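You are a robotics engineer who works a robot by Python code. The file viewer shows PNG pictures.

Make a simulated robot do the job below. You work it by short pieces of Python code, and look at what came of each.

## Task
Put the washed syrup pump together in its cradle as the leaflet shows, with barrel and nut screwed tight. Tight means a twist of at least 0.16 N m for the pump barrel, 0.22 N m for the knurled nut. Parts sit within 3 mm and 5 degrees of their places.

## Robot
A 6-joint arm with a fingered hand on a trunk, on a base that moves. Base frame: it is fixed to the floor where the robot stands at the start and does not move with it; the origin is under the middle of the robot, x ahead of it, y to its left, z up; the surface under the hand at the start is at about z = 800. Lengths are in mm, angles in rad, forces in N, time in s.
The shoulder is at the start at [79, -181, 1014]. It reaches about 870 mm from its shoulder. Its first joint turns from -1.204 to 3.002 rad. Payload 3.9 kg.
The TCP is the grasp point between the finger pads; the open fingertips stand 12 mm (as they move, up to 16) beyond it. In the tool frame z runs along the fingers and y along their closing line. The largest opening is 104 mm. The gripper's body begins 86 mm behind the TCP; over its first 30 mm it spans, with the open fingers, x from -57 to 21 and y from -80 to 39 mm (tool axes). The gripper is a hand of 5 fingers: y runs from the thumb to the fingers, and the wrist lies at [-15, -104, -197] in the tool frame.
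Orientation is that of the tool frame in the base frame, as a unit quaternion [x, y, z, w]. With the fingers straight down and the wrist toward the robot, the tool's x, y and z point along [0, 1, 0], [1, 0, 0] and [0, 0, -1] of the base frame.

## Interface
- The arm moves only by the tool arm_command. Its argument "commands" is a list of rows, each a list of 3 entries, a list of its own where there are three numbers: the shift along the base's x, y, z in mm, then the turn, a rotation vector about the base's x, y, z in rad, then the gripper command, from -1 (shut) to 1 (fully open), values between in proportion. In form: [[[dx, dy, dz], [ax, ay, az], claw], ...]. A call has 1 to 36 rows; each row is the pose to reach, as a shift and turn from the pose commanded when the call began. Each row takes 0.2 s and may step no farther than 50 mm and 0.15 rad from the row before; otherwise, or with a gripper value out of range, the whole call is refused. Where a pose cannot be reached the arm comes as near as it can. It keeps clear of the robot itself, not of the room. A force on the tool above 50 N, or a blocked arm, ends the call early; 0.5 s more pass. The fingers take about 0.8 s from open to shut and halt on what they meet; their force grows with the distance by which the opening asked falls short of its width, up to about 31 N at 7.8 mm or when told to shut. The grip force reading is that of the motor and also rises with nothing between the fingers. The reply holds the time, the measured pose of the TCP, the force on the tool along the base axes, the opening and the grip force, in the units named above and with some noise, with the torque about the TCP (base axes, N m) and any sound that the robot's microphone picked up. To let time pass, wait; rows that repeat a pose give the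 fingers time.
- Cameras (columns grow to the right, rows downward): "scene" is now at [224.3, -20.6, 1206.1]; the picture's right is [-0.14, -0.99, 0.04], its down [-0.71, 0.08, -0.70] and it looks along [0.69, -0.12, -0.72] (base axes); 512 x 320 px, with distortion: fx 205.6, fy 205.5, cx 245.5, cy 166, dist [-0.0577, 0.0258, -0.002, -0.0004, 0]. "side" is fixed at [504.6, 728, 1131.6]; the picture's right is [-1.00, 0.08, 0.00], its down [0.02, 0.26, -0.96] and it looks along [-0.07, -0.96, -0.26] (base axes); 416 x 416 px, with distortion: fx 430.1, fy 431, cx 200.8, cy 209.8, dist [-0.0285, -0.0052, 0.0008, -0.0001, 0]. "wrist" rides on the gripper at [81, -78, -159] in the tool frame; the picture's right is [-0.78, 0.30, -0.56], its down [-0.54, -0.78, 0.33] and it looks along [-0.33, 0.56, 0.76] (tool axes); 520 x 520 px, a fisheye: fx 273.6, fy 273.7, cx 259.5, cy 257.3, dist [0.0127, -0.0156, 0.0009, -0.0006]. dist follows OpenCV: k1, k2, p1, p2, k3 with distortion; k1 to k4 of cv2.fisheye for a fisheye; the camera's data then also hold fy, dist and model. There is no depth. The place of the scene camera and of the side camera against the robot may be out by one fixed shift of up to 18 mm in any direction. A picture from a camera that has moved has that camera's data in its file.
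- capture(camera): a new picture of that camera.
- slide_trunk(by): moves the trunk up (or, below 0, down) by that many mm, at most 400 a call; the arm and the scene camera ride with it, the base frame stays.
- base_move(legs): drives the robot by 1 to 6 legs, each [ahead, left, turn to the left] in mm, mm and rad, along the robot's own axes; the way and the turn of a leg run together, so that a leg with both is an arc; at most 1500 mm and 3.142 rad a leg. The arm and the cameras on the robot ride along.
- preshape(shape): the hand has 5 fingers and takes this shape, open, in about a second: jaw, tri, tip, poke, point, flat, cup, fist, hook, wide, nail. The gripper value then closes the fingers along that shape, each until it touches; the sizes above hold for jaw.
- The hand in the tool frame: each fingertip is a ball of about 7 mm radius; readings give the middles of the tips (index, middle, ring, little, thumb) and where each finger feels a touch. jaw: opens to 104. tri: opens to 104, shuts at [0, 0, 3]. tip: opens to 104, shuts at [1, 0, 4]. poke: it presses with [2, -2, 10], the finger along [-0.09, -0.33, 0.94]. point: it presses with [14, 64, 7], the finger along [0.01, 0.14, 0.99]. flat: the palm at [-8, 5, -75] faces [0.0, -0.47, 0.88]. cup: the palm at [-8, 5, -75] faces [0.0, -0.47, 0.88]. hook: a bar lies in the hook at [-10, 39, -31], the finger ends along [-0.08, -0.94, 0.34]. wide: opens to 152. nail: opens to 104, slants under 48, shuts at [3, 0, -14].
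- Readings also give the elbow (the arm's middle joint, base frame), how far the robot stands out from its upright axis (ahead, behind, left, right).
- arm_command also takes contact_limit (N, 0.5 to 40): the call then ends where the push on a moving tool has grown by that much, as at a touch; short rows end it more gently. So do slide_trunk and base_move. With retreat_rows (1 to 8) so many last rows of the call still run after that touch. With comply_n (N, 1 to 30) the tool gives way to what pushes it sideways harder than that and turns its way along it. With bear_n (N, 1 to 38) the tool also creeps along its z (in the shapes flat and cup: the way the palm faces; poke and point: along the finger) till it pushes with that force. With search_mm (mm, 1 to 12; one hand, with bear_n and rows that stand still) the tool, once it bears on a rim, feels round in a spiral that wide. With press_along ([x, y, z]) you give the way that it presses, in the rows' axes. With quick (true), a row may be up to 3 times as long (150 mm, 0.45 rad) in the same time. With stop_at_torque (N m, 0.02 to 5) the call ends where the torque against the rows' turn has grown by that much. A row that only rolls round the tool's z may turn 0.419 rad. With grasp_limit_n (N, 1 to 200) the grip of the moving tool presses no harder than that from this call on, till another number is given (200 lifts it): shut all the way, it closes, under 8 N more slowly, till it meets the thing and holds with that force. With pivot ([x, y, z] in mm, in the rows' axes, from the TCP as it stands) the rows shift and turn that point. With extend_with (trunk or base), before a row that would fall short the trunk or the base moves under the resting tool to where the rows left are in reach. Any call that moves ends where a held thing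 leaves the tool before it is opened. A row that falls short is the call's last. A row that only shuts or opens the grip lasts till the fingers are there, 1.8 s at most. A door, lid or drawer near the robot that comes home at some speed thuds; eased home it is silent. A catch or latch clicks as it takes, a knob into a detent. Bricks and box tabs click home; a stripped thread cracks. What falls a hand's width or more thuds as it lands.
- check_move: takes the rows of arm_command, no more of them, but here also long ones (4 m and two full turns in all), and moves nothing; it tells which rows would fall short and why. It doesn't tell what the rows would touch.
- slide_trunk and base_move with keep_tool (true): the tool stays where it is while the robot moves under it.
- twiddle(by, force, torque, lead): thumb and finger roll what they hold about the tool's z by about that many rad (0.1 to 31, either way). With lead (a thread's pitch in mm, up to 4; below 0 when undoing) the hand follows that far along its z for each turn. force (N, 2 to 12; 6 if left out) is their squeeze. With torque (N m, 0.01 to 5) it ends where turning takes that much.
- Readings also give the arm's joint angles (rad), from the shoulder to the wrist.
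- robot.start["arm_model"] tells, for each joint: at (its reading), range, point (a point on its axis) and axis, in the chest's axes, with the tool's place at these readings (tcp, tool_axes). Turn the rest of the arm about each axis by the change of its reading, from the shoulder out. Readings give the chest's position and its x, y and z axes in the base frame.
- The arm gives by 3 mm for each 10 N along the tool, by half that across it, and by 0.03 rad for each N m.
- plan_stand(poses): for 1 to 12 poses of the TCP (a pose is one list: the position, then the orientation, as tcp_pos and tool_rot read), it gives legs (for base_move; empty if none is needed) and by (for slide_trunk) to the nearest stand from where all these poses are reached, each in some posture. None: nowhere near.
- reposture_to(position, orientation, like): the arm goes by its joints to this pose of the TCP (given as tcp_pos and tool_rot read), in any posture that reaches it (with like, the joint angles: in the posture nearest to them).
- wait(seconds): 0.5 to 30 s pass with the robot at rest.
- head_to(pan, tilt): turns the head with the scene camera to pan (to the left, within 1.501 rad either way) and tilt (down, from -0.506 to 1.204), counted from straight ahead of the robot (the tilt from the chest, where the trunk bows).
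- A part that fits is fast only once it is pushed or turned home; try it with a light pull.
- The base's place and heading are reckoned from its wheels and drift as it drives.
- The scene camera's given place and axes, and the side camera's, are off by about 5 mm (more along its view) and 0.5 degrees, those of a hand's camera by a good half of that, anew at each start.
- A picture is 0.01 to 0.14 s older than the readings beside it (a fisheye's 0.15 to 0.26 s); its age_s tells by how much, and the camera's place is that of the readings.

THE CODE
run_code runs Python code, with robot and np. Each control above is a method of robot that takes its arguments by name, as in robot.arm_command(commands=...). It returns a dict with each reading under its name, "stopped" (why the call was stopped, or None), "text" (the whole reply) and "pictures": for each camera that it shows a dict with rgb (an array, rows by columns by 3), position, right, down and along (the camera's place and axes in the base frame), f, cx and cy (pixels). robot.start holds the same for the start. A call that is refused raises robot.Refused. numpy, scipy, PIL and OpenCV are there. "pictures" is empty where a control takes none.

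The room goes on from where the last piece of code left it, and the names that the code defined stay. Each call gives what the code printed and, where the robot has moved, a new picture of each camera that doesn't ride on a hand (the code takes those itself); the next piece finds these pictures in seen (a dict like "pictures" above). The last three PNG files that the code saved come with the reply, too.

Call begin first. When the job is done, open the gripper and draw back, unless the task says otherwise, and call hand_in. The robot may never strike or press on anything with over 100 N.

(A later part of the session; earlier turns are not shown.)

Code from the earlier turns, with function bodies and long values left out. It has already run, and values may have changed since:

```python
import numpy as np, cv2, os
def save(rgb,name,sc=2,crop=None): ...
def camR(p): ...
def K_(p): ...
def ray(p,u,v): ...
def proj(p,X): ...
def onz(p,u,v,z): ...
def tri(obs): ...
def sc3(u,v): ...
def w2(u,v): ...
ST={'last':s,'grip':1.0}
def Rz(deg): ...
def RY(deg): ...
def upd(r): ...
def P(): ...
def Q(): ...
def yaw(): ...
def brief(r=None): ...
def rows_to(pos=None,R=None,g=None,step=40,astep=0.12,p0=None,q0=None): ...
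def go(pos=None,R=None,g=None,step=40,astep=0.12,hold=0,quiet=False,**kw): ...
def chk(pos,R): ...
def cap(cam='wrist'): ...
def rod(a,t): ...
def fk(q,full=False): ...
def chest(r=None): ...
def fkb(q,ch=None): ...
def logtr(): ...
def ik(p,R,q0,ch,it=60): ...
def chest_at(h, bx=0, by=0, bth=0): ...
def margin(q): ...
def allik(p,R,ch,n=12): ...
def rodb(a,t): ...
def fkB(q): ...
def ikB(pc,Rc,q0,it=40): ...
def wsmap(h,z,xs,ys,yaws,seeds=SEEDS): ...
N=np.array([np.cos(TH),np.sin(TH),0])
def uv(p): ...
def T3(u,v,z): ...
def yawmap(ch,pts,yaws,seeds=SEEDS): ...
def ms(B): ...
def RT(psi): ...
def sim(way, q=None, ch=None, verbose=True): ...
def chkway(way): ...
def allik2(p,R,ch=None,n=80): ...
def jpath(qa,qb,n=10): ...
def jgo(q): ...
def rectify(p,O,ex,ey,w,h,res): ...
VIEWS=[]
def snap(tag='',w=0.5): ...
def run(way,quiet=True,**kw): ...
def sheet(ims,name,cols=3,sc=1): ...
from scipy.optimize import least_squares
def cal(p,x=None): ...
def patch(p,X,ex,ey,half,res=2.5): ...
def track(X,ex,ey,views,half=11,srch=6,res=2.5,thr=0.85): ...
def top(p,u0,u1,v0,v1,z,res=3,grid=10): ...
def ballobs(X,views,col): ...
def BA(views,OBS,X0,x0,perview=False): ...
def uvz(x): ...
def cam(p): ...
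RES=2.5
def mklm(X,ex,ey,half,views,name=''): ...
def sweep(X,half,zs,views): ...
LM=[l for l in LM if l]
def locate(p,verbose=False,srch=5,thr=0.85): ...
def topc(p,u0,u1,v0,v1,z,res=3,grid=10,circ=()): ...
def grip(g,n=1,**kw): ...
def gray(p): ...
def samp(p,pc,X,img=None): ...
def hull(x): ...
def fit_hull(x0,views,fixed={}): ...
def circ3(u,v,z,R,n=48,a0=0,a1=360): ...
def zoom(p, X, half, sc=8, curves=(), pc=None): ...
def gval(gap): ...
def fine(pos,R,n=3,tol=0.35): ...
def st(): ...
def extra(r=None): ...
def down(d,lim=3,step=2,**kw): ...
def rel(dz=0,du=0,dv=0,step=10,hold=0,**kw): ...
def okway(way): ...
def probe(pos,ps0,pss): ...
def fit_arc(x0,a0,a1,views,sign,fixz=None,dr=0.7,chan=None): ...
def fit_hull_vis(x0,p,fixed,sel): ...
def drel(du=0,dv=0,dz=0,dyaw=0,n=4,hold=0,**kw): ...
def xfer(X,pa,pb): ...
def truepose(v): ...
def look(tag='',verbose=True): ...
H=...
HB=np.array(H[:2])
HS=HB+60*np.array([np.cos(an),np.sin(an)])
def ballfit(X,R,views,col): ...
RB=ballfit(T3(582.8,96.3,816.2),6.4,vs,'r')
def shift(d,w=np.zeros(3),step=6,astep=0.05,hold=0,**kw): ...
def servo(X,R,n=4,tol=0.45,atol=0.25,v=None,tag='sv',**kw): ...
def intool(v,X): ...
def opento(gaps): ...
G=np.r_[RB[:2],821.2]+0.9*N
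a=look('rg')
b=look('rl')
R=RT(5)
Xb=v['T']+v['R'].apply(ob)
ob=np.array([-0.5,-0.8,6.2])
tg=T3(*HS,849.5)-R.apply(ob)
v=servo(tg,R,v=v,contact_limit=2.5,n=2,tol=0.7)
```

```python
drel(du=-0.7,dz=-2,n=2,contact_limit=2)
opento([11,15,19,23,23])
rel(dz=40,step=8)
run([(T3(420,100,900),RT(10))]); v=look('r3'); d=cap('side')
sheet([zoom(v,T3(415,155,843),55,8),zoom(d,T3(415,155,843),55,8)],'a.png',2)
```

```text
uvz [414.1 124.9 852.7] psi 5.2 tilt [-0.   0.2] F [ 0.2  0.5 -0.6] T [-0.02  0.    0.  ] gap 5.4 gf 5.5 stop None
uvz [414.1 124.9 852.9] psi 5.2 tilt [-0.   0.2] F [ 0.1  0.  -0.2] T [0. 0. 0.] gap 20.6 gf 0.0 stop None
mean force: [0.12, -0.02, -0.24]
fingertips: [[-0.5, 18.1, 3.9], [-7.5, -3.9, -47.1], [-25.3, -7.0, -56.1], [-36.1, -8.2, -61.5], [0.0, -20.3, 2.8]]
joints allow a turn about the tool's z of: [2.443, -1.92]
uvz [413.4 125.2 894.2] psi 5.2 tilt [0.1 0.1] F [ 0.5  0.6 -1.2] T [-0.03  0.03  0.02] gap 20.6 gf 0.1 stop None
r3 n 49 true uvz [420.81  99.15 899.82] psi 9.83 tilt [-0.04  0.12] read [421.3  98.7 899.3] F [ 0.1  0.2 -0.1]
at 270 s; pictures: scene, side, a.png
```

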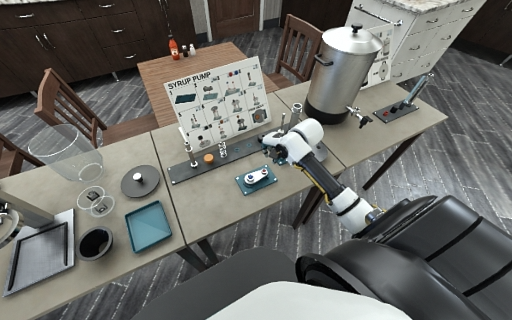

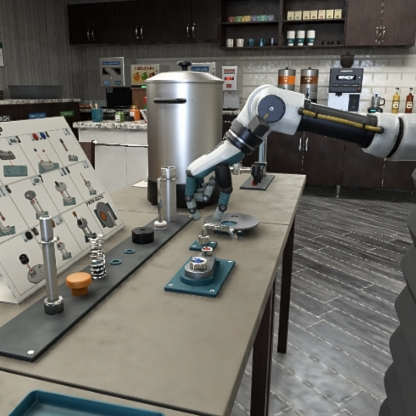

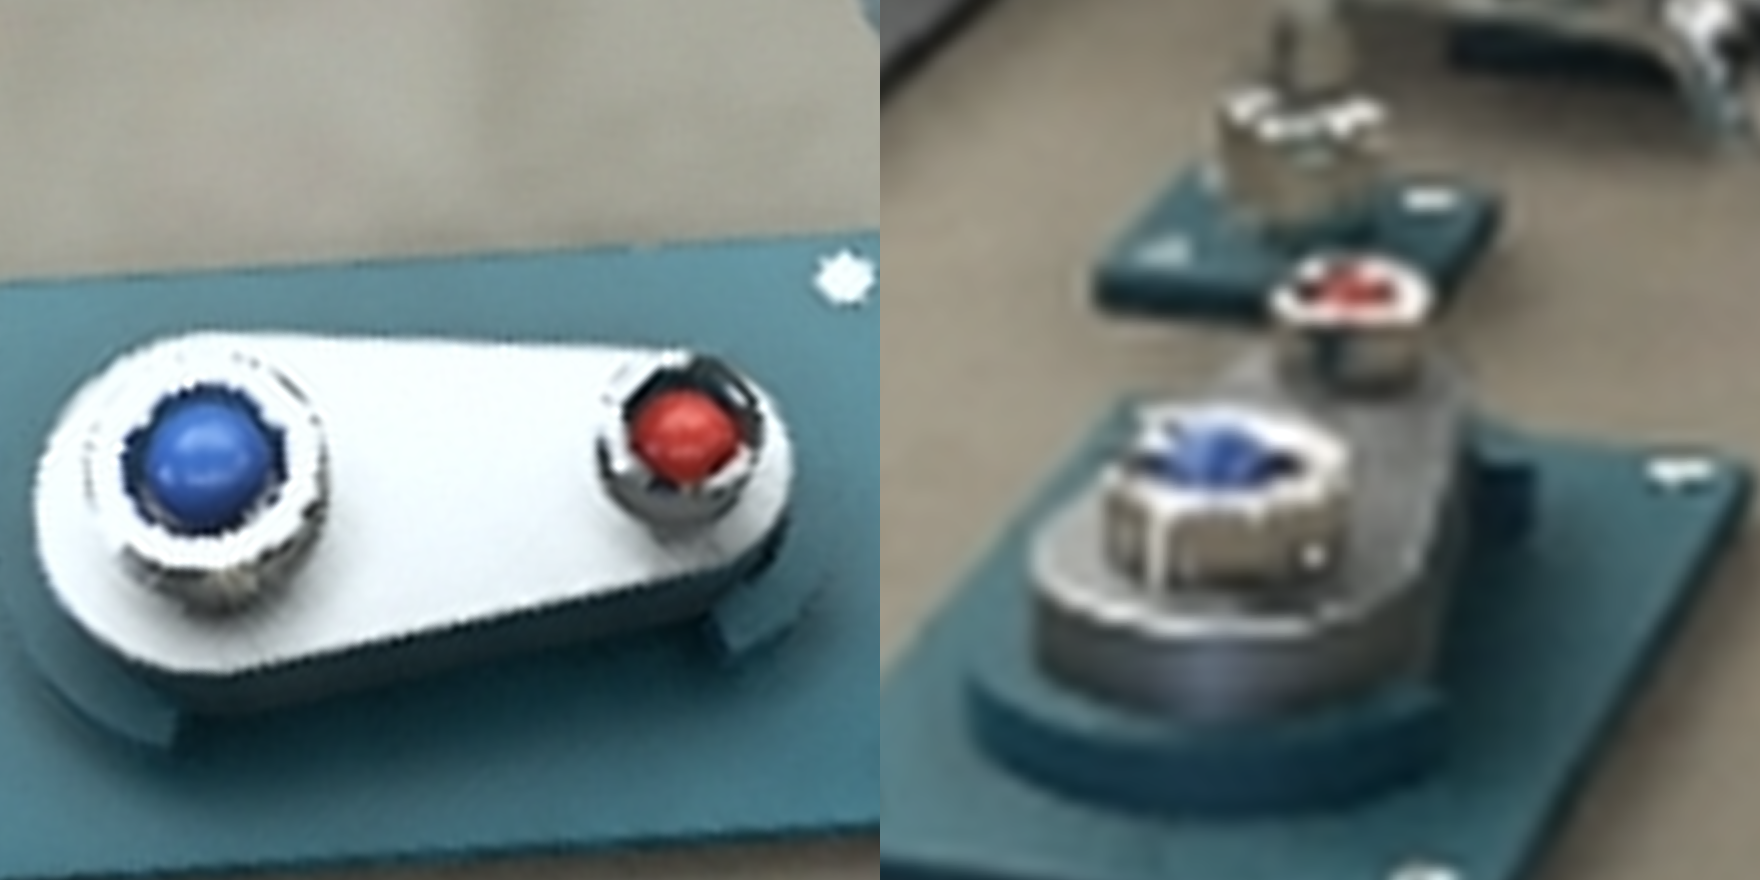

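```python
grip(gval(60))
VR=[]
for u,v_,z,ps in [(440,60,930,0),(440,-20,920,-10),(440,-80,930,-35),(450,-110,930,-5),(480,-110,1000,-45),(540,-120,1000,-15),(578,-130,1000,-20),(540,-60,1010,10)]:
    run([(T3(u,v_,z),RT(ps))]); VR.append(look(f'{u},{v_},{z},{ps}'))
sheet([p['rgb'] for p in VR],'a.png',4,0.95)
```

```text
440,60,930,0 n 48 true uvz [439.82  60.54 930.34] psi 0.33 tilt [-0.15  0.11] read [439.9  60.1 930.2] F [-0.   0.2  0. ]
440,-20,920,-10 n 30 true uvz [439.66 -20.32 919.8 ] psi -10.42 tilt [ 0.07 -0.13] read [439.4 -21.3 920.2] F [ 0.2 -0.1 -0.1]
440,-80,930,-35 n 12 true uvz [439.68 -77.68 930.37] psi -34.79 tilt [-0.    0.28] read [440.5 -77.  930.8] F [-0.1  0.1  0.1]
450,-110,930,-5 n 22 true uvz [ 449.59 -110.94  929.51] psi -4.65 tilt [ 0.28 -0.06] read [ 450.2 -111.4  929.9] F [-0.1  0.4  0. ]
480,-110,1000,-45 n 9 true uvz [ 479.22 -109.28  999.64] psi -45.30 tilt [-0.5   0.19] read [ 479.3 -108.3  998.2] F [ 0.1 -0.3 -0.2]
540,-120,1000,-15 n 27 true uvz [ 541.27 -120.85 1000.7 ] psi -14.74 tilt [0.35 0.1 ] read [ 542.1 -119.1 1000.7] F [ 0.   0.1 -0.1]
578,-130,1000,-20 n 19 true uvz [ 577.32 -133.77 1000.04] psi -20.06 tilt [0.12 0.12] read [ 579.  -132.8  999.3] F [ 0.  -0.2 -0.2]
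540,-60,1010,10 n 50 true uvz [ 537.36  -60.05 1010.42] psi 10.23 tilt [ 0.05 -0.09] read [ 537.7  -59.3 1010.5] F [-0.3 -0.2  0. ]
at 286 s; pictures: scene, side, a.png
```

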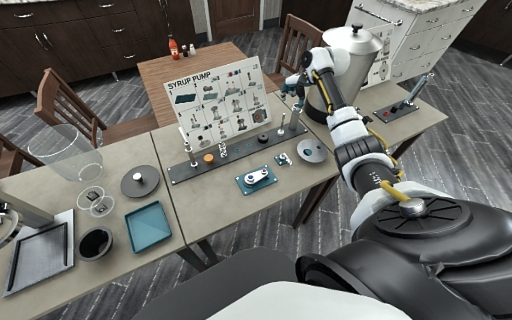

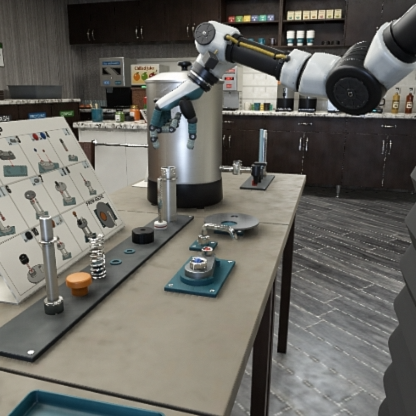

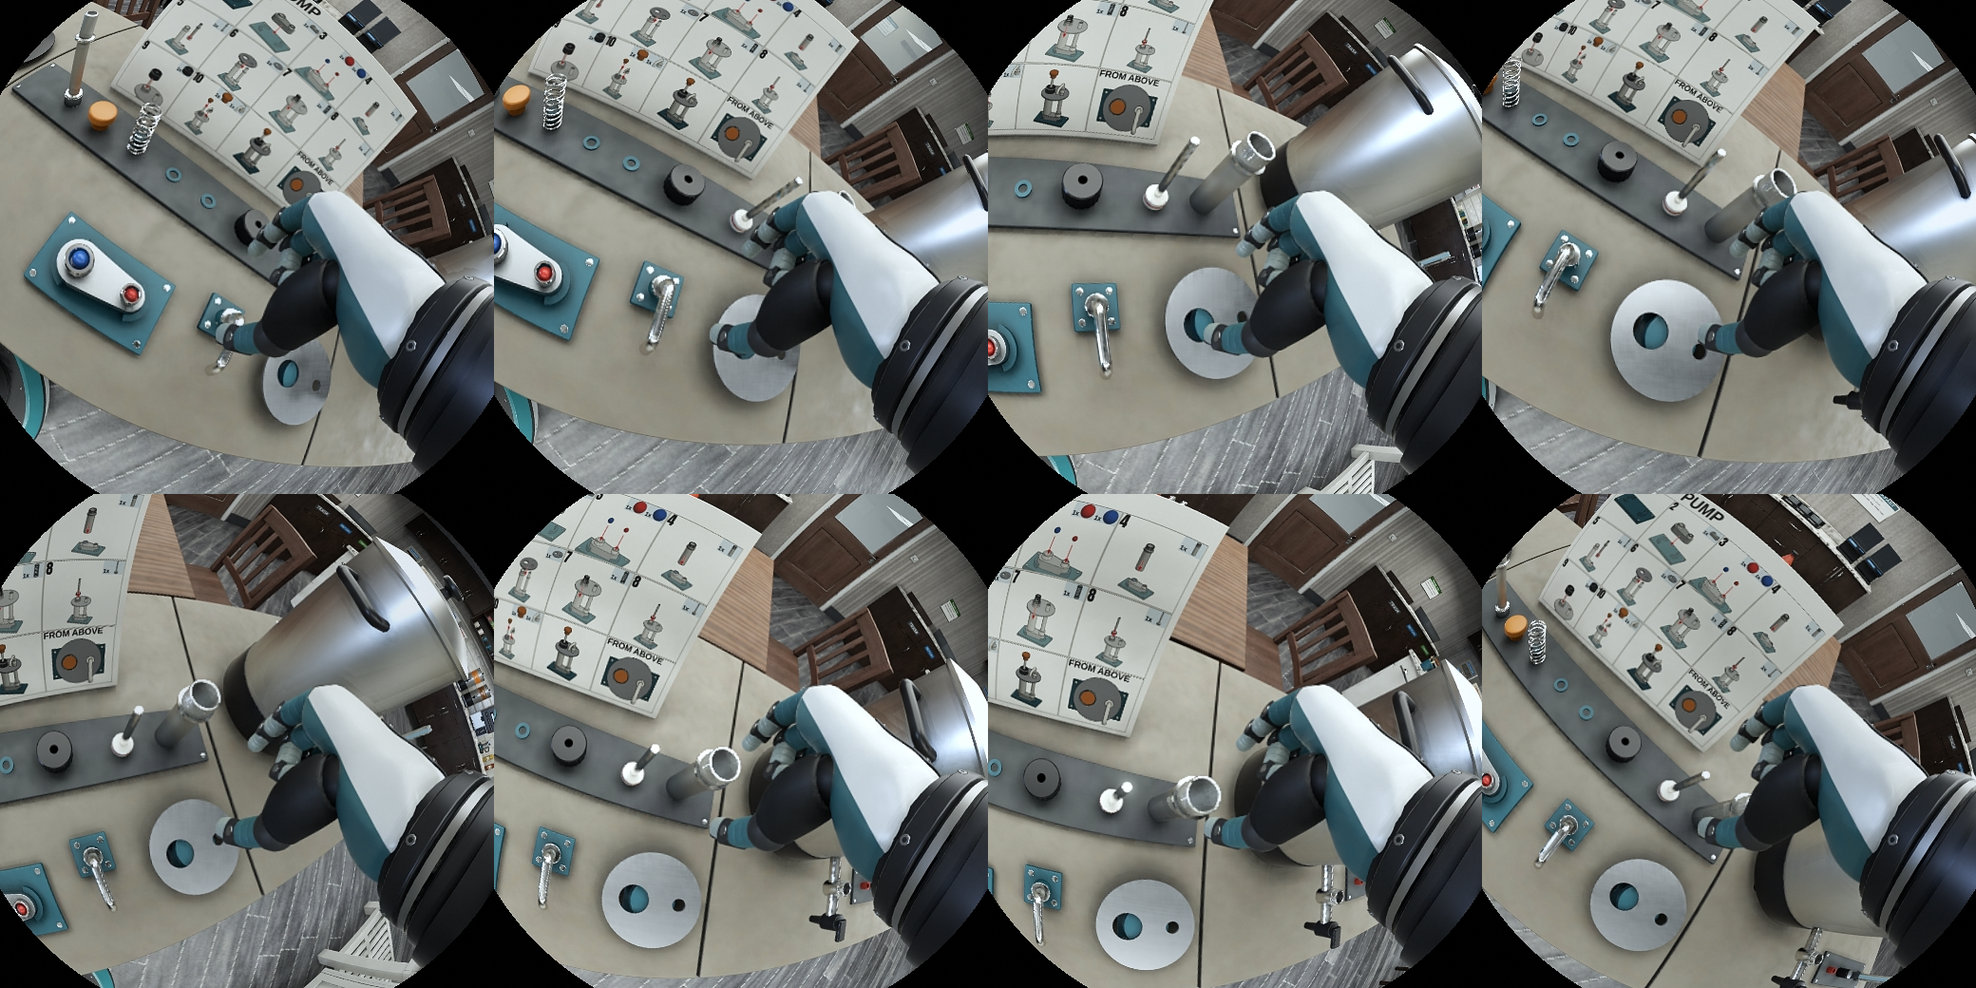

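```python
def tri_px(pairs):  # (view, col,row)
    X,e=tri([(cam(v),u,w) for v,u,w in pairs]); return uvz(X),e
k=0.95
print(tri_px([(VR[2],(1259-988)/k,148/k),(VR[4],202/k,(694-494)/k),(VR[5],(723-494)/k,(765-494)/k),(VR[6],(1203-988)/k,(797-494)/k)]))
print(tri_px([(VR[2],(1194-988)/k,142/k),(VR[4],138/k,(709-494)/k),(VR[5],(655-494)/k,(749-494)/k),(VR[6],(1125-988)/k,(788-494)/k)]))
bx=tri_px([(VR[2],(1259-988)/k,148/k),(VR[4],202/k,(694-494)/k),(VR[5],(723-494)/k,(765-494)/k),(VR[6],(1203-988)/k,(797-494)/k)])[0]
vs=[VR[2],VR[4],VR[5],VR[6],VIEWS[0]]
ci=fit_arc([*bx,15],0,360,vs,-1); print(ci)
def cyl(u,v,spec): return [circ3(u,v,z,R)[0] for z,R in spec]
sheet([zoom(x,T3(ci[0],ci[1],ci[2]-15),(35,45),7,cyl(ci[0],ci[1],[(ci[2],ci[3]),(ci[2],18),(ci[2]-18,22)])) for x in vs[:4]]+[zoom(x,T3(ci[0],ci[1],ci[2]-15),(35,45),7) for x in vs[:4]],'a.png',4)
sheet([zoom(x,T3(ci[0],ci[1],880),(40,90),5,cyl(ci[0],ci[1],[(810,18)])) for x in (VR[2],VIEWS[5],VR[4])]+[zoom(cap('side'),T3(ci[0],ci[1],880),(40,90),5)],'b.png',4)
```

```text
(array([ 575.82 , -139.31 ,  939.573]), [0.6, 2.9, 0.4, 2.1])
(array([574.054, -68.992, 928.017]), [0.7, 1.6, 0.9, 1.4])
[ 575.838 -138.465  944.069   15.385]
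at 286 s; pictures: a.png, b.png
```

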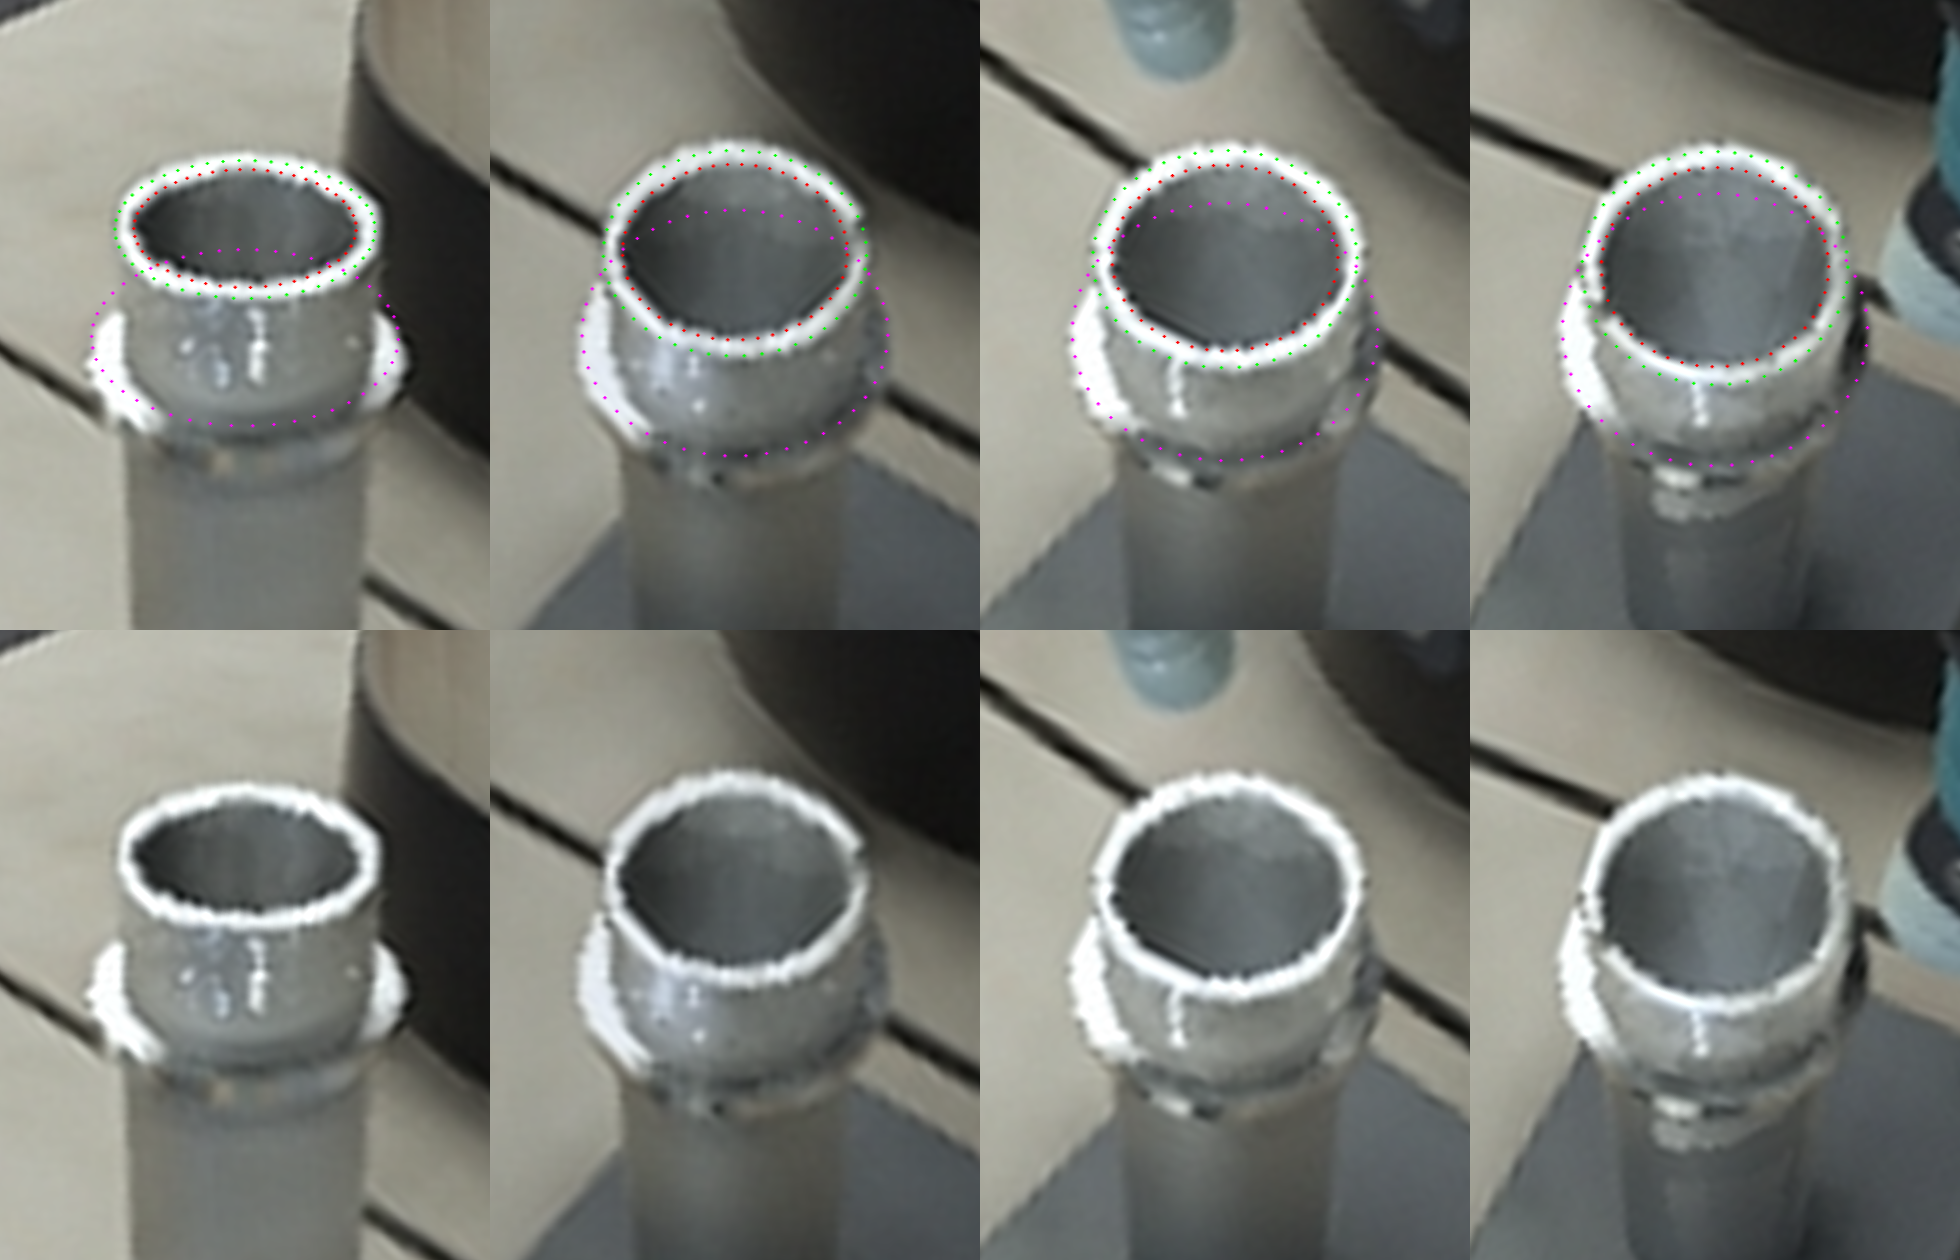

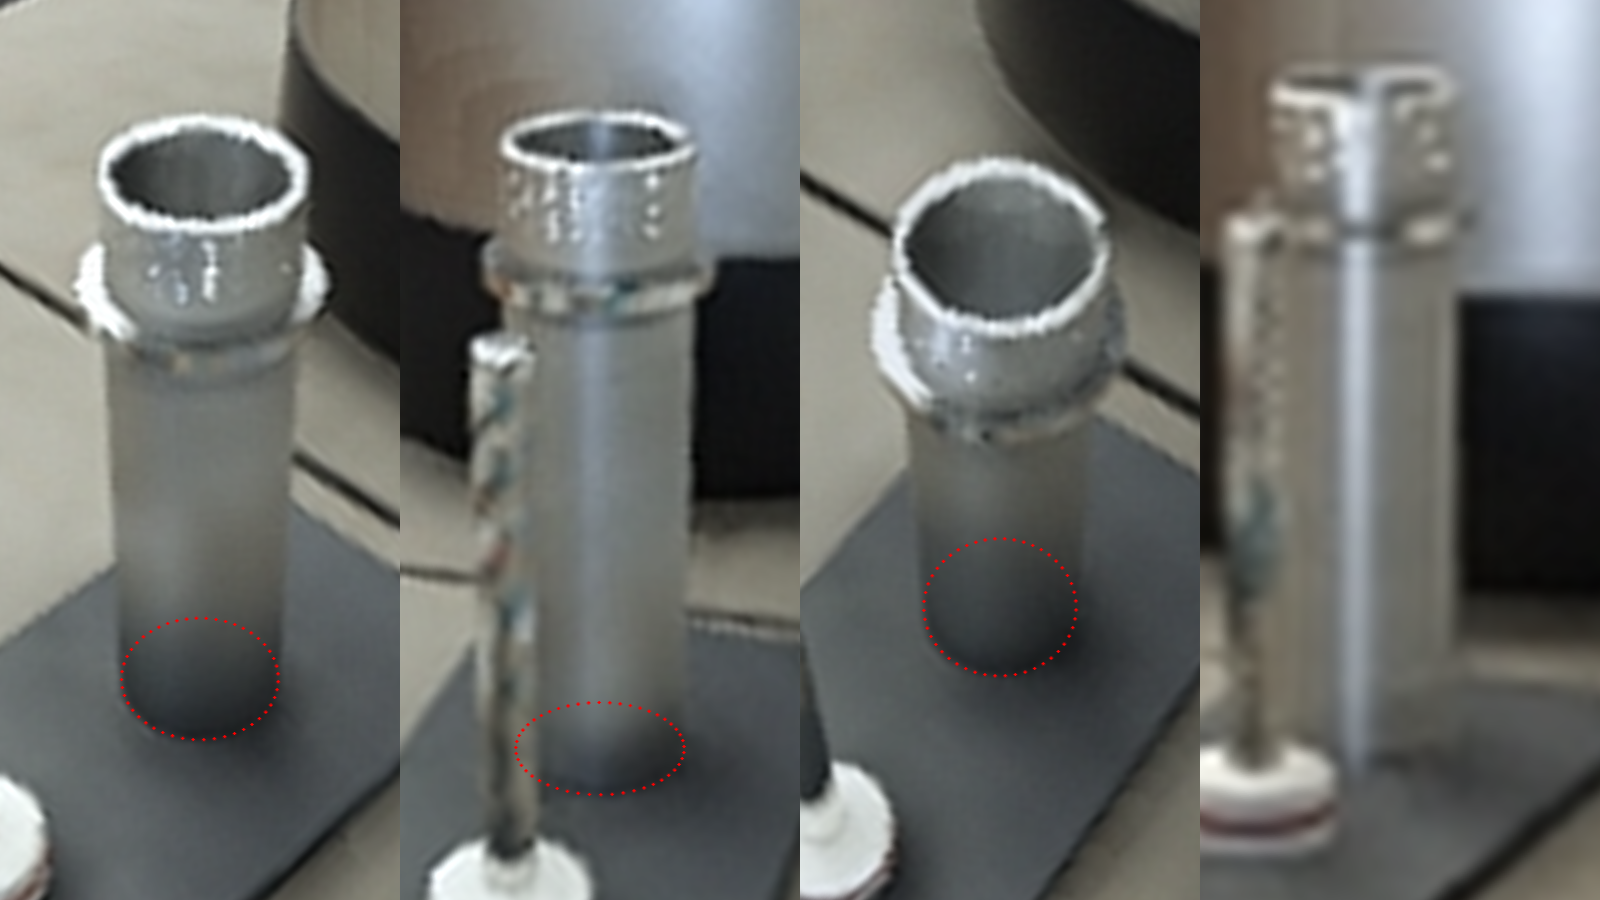

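```python
BAR=np.array([575.84,-138.47,944.2])
def avgcap(name,n=4):
    ps_=[]
    for i in range(n):
        ps_.append(robot.capture(camera=name)['pictures'][name])
    p=dict(ps_[-1]); p['rgb']=np.mean([x['rgb'] for x in ps_],0).round().astype(np.uint8); return p
d=avgcap('side')
def locate_fixed(d,srch=(14,6,4),thr=0.7,sig=(8,.012),x0=None):
    fix=np.zeros(6) if x0 is None else x0
    for sr in srch:
        pc=cal(d,fix); Xs=[];us=[]
        for l in LM:
            c0=proj(pc,l['X'])[0]; h,w=d['rgb'].shape[:2]
            if not(10<c0[0]<w-10 and 10<c0[1]<h-10): continue
            # render the reference patch into the picture and match there
            k=int(l['half']*RES); cor=np.array([[0,0],[2*k,0],[2*k,2*k],[0,2*k]],np.float32)
            W=np.array([l['X']+l['ex']*(a-k)/RES+l['ey']*(b-k)/RES for a,b in cor]); S=4
            m=proj(pc,W); o=np.floor(m.min(0)); sz=(np.ceil(m.max(0))-o+1).astype(int)
            Hm=cv2.getPerspectiveTransform(cor,((m-o+.5)*S-.5).astype(np.float32))
            t=cv2.warpPerspective(l['ref'],Hm,tuple((sz*S).tolist()),borderMode=cv2.BORDER_REPLICATE); t=cv2.GaussianBlur(t,(0,0),2.2)
            mk=cv2.warpPerspective(np.ones(l['ref'].shape[:2],np.float32),Hm,tuple((sz*S).tolist()))>0.5
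            s_=int(sr*0.7)+1; x0_,y0=int(o[0])-s_,int(o[1])-s_
            if x0_<0 or y0<0 or x0_+sz[0]+2*s_>w or y0+sz[1]+2*s_>h: continue
            im=cv2.resize(d['rgb'][y0:y0+sz[1]+2*s_,x0_:x0_+sz[0]+2*s_].astype(np.float32),None,fx=S,fy=S,interpolation=cv2.INTER_CUBIC)
            c=np.nan_to_num(cv2.matchTemplate(im,t,cv2.TM_CCOEFF_NORMED,mask=mk.astype(np.float32))); y,x=np.unravel_index(c.argmax(),c.shape)
            if c.max()<thr or min(x,y)<1 or y>c.shape[0]-2 or x>c.shape[1]-2: continue
            dx=(c[y,x-1]-c[y,x+1])/2/(c[y,x-1]+c[y,x+1]-2*c[y,x]); dy=(c[y-1,x]-c[y+1,x])/2/(c[y-1,x]+c[y+1,x]-2*c[y,x])
            Xs.append(l['X']); us.append(c0+np.array([x+dx,y+dy])/S-s_)
        Xs=np.array(Xs);us=np.array(us)
        f=lambda x: np.r_[((proj(cal(d,x),Xs)-us)/0.2).ravel(),x/([sig[0]]*3+[sig[1]]*3)]
        fix=least_squares(f,fix,loss='cauchy',x_scale=[1,1,1,.003,.003,.003]).x
        e=np.linalg.norm(proj(cal(d,fix),Xs)-us,axis=1); print(len(Xs),np.median(e).round(2),e[-6:].round(2),fix[:3],np.degrees(fix[3:]))
    return fix
SFIX=locate_fixed(d)
def side(n=3): return cal(avgcap('side',n),SFIX)
d=side()
sheet([zoom(d,T3(415,155,835),60,7,[hull(H)[0],circ3(*HB,843,15)[0],circ3(*HS,843,10)[0]]),zoom(d,T3(576,-138,885),(60,60),7,cyl(*BAR[:2],[(944,18),(920,22),(810,18)]))],'a.png',2)
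```

```text
38 0.14 [0.5  0.36 0.17 0.27 0.15 6.46] [-5.077 12.673  3.072] [0.209 0.626 0.074]
37 0.14 [0.22 0.5  0.38 0.2  0.31 0.2 ] [-4.816 12.354  3.004] [0.183 0.612 0.084]
38 0.14 [0.49 0.3  0.27 0.2  0.24 0.53] [-4.84  12.775  3.089] [0.203 0.612 0.108]
at 286 s; pictures: a.png
```

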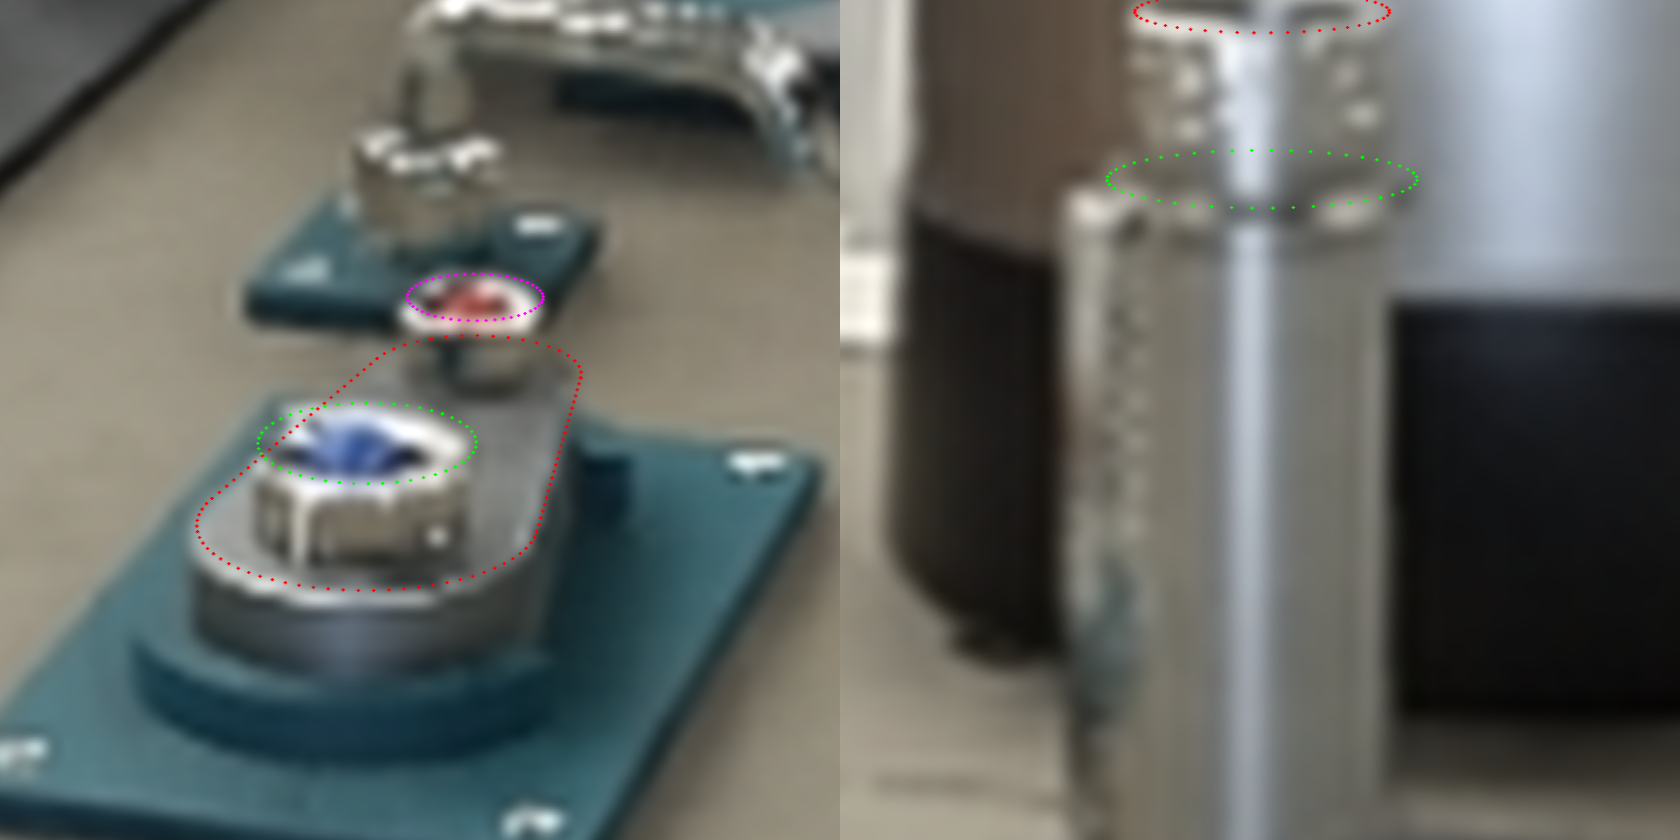

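```python
upd(robot.preshape(shape='tri')); grip(gval(58))
R=RT(-20); G=T3(BAR[0],BAR[1],936.5)-R.apply([0,0.3,0])
print(okway([(G+[0,0,50],R),(G,R),(G+[0,0,80],R),(T3(450,0,1030),RT(10)),(T3(*HB,1010),RT(40)),(T3(*HB,955),RT(40)),(T3(*HB,955),RT(100)),(T3(*HB,955),RT(-10))]))
run([(G+[0,0,55],R)],step=25)
v=servo(G+[0,0,25],R,contact_limit=3,n=2)
v=servo(G,R,v=v,contact_limit=3,n=3); print(ST['last']['fingertips'])
sheet([zoom(v,T3(*BAR[:2],925),55,7),zoom(side(),T3(*BAR[:2],925),55,7)],'a.png',2)
```

```text
would fall short: row 2 (row 2: the arm is stretched; short by 4.0 mm and 0.0 rad; another posture of the arm reaches the last pose; with extend_with the robot looks for a place from which the rows are in reach)
servo 1 n 15 err [-0.07 -0.26  0.55] rot [-0.15  0.05 -0.06] F [-0.1  0.3 -0.1]
servo 2 n 12 err [-0.98  0.47  0.61] rot [-0.05 -0.01 -0.11] F [-0.1  0.  -0.2]
[[8.8, 34.3, 3.7], [-9.3, 36.0, 3.5], [-24.7, -7.1, -55.3], [-36.1, -8.2, -61.5], [0.8, -37.4, 2.6]]
at 300 s; pictures: scene, side, a.png
```

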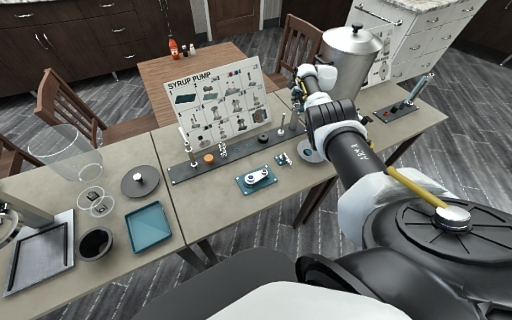

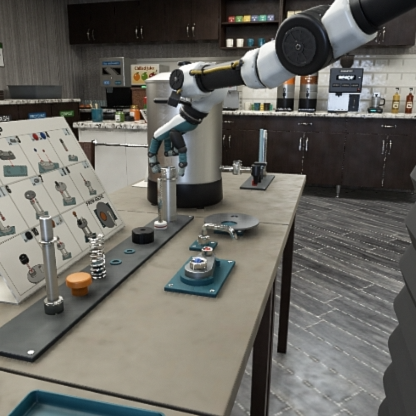

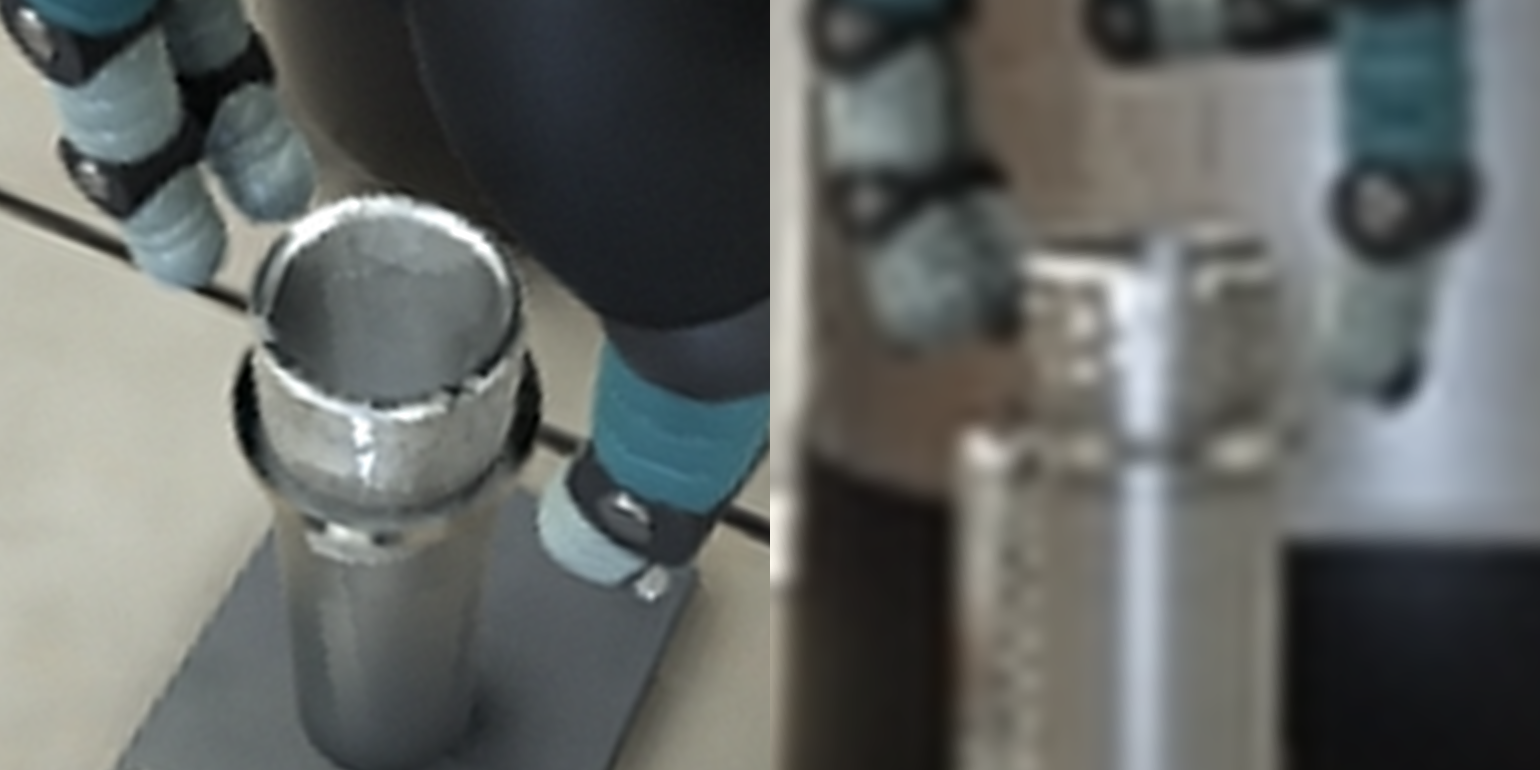

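```python
r=upd(robot.slide_trunk(by=-30,keep_tool=True)); st(); print(r['joint angles'],r['chest position'],r['trunk travel left (down, up)'])
G=T3(BAR[0],BAR[1],936.5)+R.apply([0,0.25,0])
v=servo(G,R,contact_limit=3,n=4)
grip(gval(42),2)
r=grip(-1,4,grasp_limit_n=7); st(); extra()
r=grip(-1,3,grasp_limit_n=18); st(); extra()
a=look('bar_g')
sheet([zoom(a,T3(*BAR[:2],900),(55,80),6,cyl(*BAR[:2],[(944.2,15.4),(810,18)])),zoom(side(),T3(*BAR[:2],900),(55,80),6)],'a.png',2)
```

```text
uvz [ 575.5 -137.5  937.2] psi -20.1 tilt [0. 0.] F [-0.1  0.5 -0.1] T [ 0.02 -0.02  0.03] gap 57.0 gf 0.2 stop None
[0.901, 0.59, 0.0, 0.635, 0.44, -0.972, -0.143] [112.6, 438.3, 1307.8] [-409.0, 48.0]
servo 3 n 12 err [-0.71  0.25  0.41] rot [-0.23  0.31  0.03] F [ 0.1 -0.  -0.1]
uvz [ 575.1 -137.2  936.7] psi -20.0 tilt [-0.3 -0.3] F [ 0.5 -0.1  0.3] T [-0.05 -0.02  0.01] gap 32.8 gf 6.4 stop None
mean force: [0.44, -0.25, 0.34]
fingertips: [[9.3, 22.3, 3.9], [-7.5, 23.3, 2.7], [-24.9, -5.6, -64.0], [-36.9, -6.0, -70.0], [-0.5, -24.6, 2.9]]
touch: [[7.1, 17.0, 3.7], [-7.6, 17.4, 3.8], -, -, [-1.5, -17.8, 1.3]]
joints allow a turn about the tool's z of: [0.873, -0.175]
uvz [ 575.2 -136.9  936.9] psi -20.0 tilt [-0.3 -0.3] F [0.6 0.1 0.1] T [-0.01 -0.03  0.02] gap 29.0 gf 17.9 stop None
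mean force: [0.63, -0.16, 0.09]
fingertips: [[9.0, 21.3, 4.4], [-9.1, 22.1, 4.0], [-24.7, -4.9, -65.3], [-37.1, -5.7, -69.9], [-0.5, -23.8, 3.0]]
touch: [[6.9, 15.1, 4.1], [-7.8, 17.2, 4.0], -, -, [-1.0, -18.4, 3.1]]
joints allow a turn about the tool's z of: [0.873, -0.175]
bar_g n 12 true uvz [ 575.75 -138.27  937.  ] psi -19.96 tilt [-0.24 -0.25] read [ 575.5 -138.6  937.3] F [ 0.4 -0.   0.3]
at 313 s; pictures: scene, side, a.png
```

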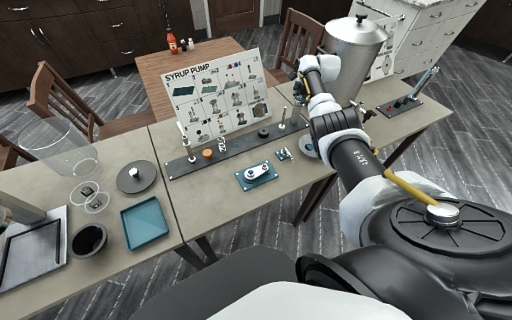

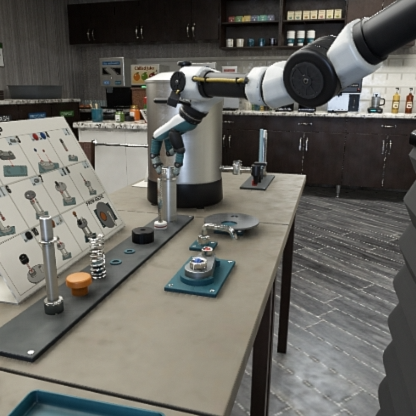

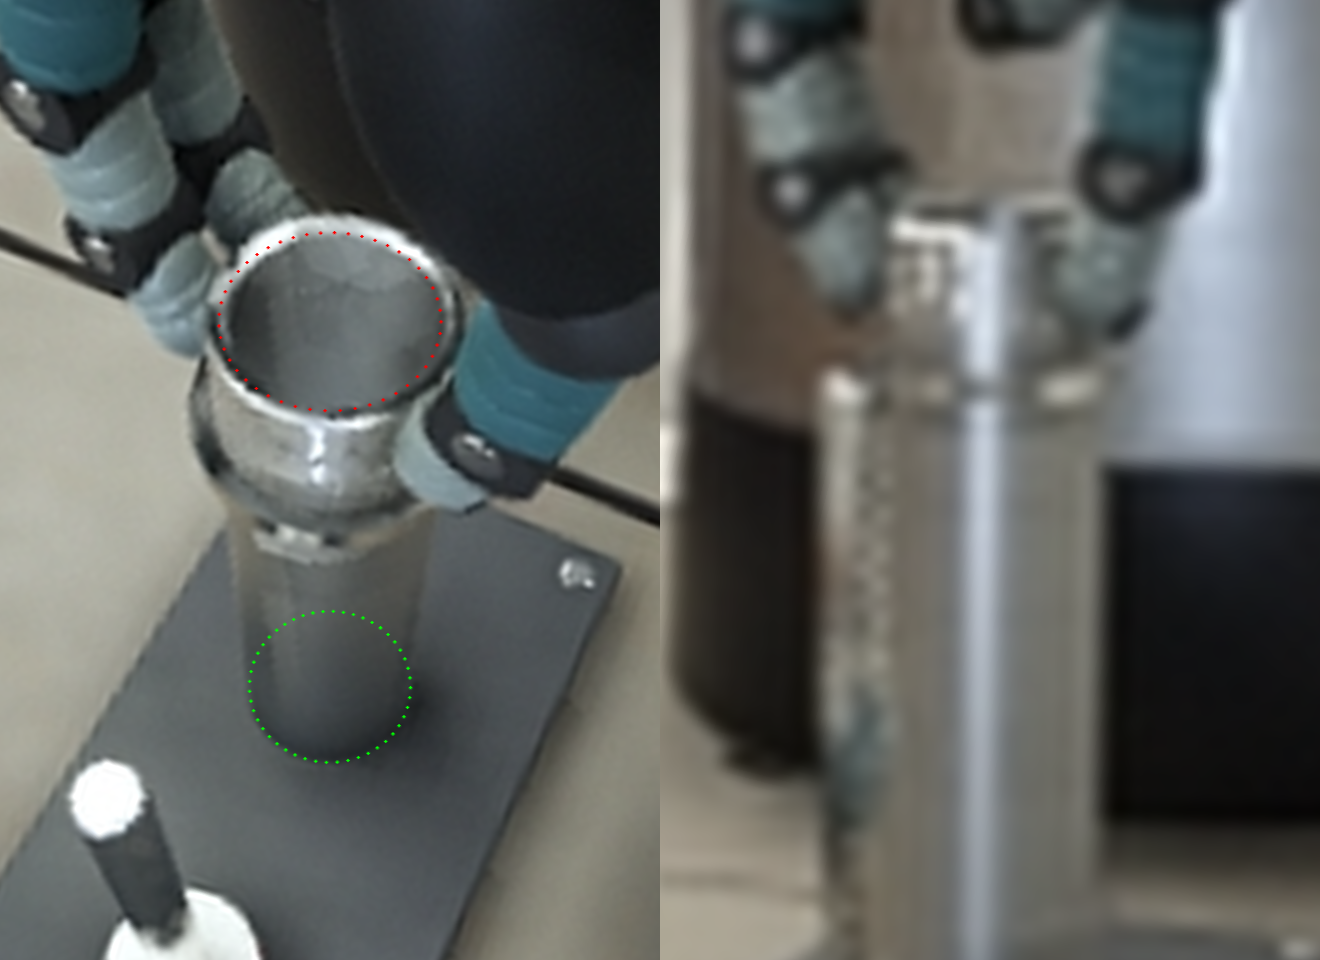

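```python
r=rel(dz=30,step=4,contact_limit=8); extra()
r=rel(dz=35,step=8,hold=2); b=look('bar_l')
sheet([zoom(b,T3(*BAR[:2],900),(55,110),4.5),zoom(side(),T3(*BAR[:2],900),(55,110),4.5)],'a.png',2)
way=[(T3(500,-130,1002),RT(-15)),(T3(490,60,1002),RT(10)),(T3(*HB,1002),RT(35))]
print(okway(way)); sim(way)
```

```text
uvz [ 573.7 -137.6  966.4] psi -20.1 tilt [-0.4 -0.2] F [-0.2  0.3 -3.2] T [-0.01  0.02 -0.02] gap 28.3 gf 18.2 stop None
fingertips: [[8.0, 21.0, 4.5], [-9.1, 22.1, 4.0], [-24.7, -4.9, -65.3], [-37.1, -5.7, -69.9], [-0.5, -23.8, 3.0]]
touch: [[7.6, 16.1, 3.8], [-7.7, 16.9, 4.1], -, -, [-0.5, -17.9, 2.6]]
joints allow a turn about the tool's z of: [1.047, -0.175]
uvz [ 573.9 -138.5 1002.1] psi -20.1 tilt [-0.4 -0.2] F [-0.2  0.1 -3. ] T [-0.   -0.02 -0.04] gap 28.3 gf 18.5 stop None
bar_l n 18 true uvz [ 575.22 -139.19 1001.83] psi -20.02 tilt [-0.34 -0.26] read [ 574.1 -138.3 1002.2] F [ 0.  -0.3 -3. ]
every row is in reach
ok q [ 0.474  0.857  1.327  0.744 -1.225  0.064] min margin 0.77
ok q [ 0.309  0.699  1.825  0.768 -1.416  0.003] min margin 0.59
ok q [ 0.143  0.625  2.196  0.901 -1.552 -0.15 ] min margin 0.32
at 317 s; pictures: scene, side, a.png
```

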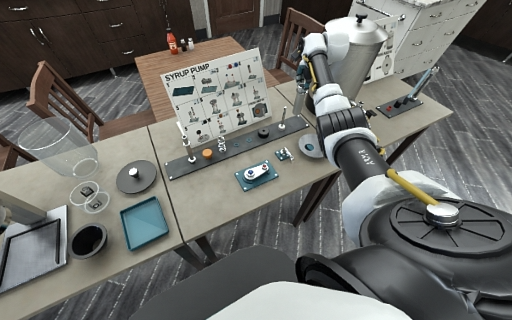

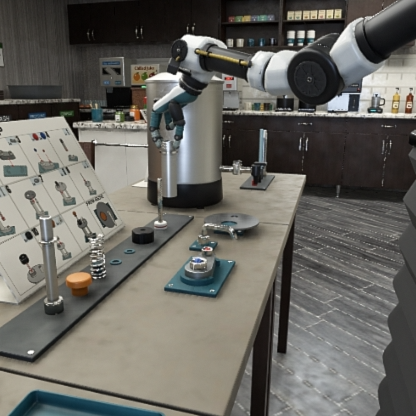

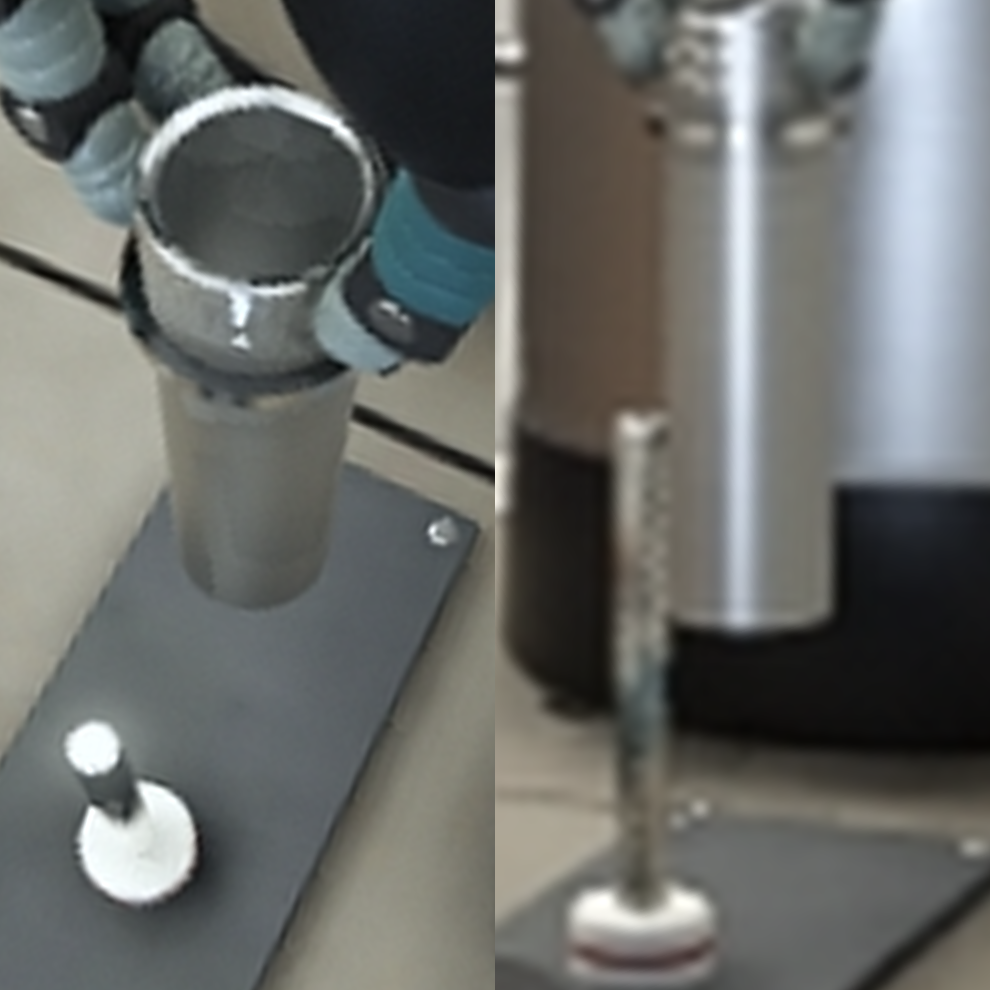

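```python
run(way[:2],step=18)
r=upd(robot.slide_trunk(by=30,keep_tool=True)); st()
run(way[2:],step=18)
v=servo(T3(*HB,985),RT(35),n=2,contact_limit=3); extra()
def barrel_pts(v,off=(0,0,0,0),zs=((-7.2,15.4),(17,22.3),(127,18))):
    # off: top dx,dy ; bottom dx,dy in tool axes
    out=[]
    for z,Rr in zs:
        f=(z+7.2)/134.2; c=np.array([off[0]+(off[2]-off[0])*f,off[1]+(off[3]-off[1])*f,z]); t=np.linspace(0,2*np.pi,48,endpoint=False)
        out.append(v['T']+v['R'].apply(c+Rr*np.c_[np.cos(t),np.sin(t),0*t]))
    return out
d=side(); sc_=cap('scene')
cv_=barrel_pts(v)+[circ3(*HB,843,15)[0]]
sheet([zoom(v,T3(*HB,905),(45,90),5.5,cv_),zoom(d,T3(*HB,905),(45,90),5.5,cv_),zoom(sc_,T3(*HB,905),(45,90),5.5,cv_)],'a.png',3)
```

```text
uvz [ 489.6   59.2 1002. ] psi 10.4 tilt [-0.2 -0.1] F [ 0.5 -0.7 -3.4] T [-0.04 -0.04  0.  ] gap 28.1 gf 17.6 stop None
servo 1 n 23 err [-0.28 -0.4  -0.09] rot [-0.04  0.39  0.22] F [-0.  -0.1 -2.9]
mean force: [-0.07, -0.13, -2.94]
fingertips: [[9.3, 20.9, 3.8], [-8.7, 22.1, 2.8], [-24.7, -4.9, -65.3], [-37.1, -5.7, -69.9], [-0.2, -21.8, 2.8]]
touch: [[7.2, 15.6, 4.4], [-9.4, 17.0, 2.6], -, -, [-0.6, -18.5, 3.3]]
at 329 s; pictures: scene, side, a.png
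```

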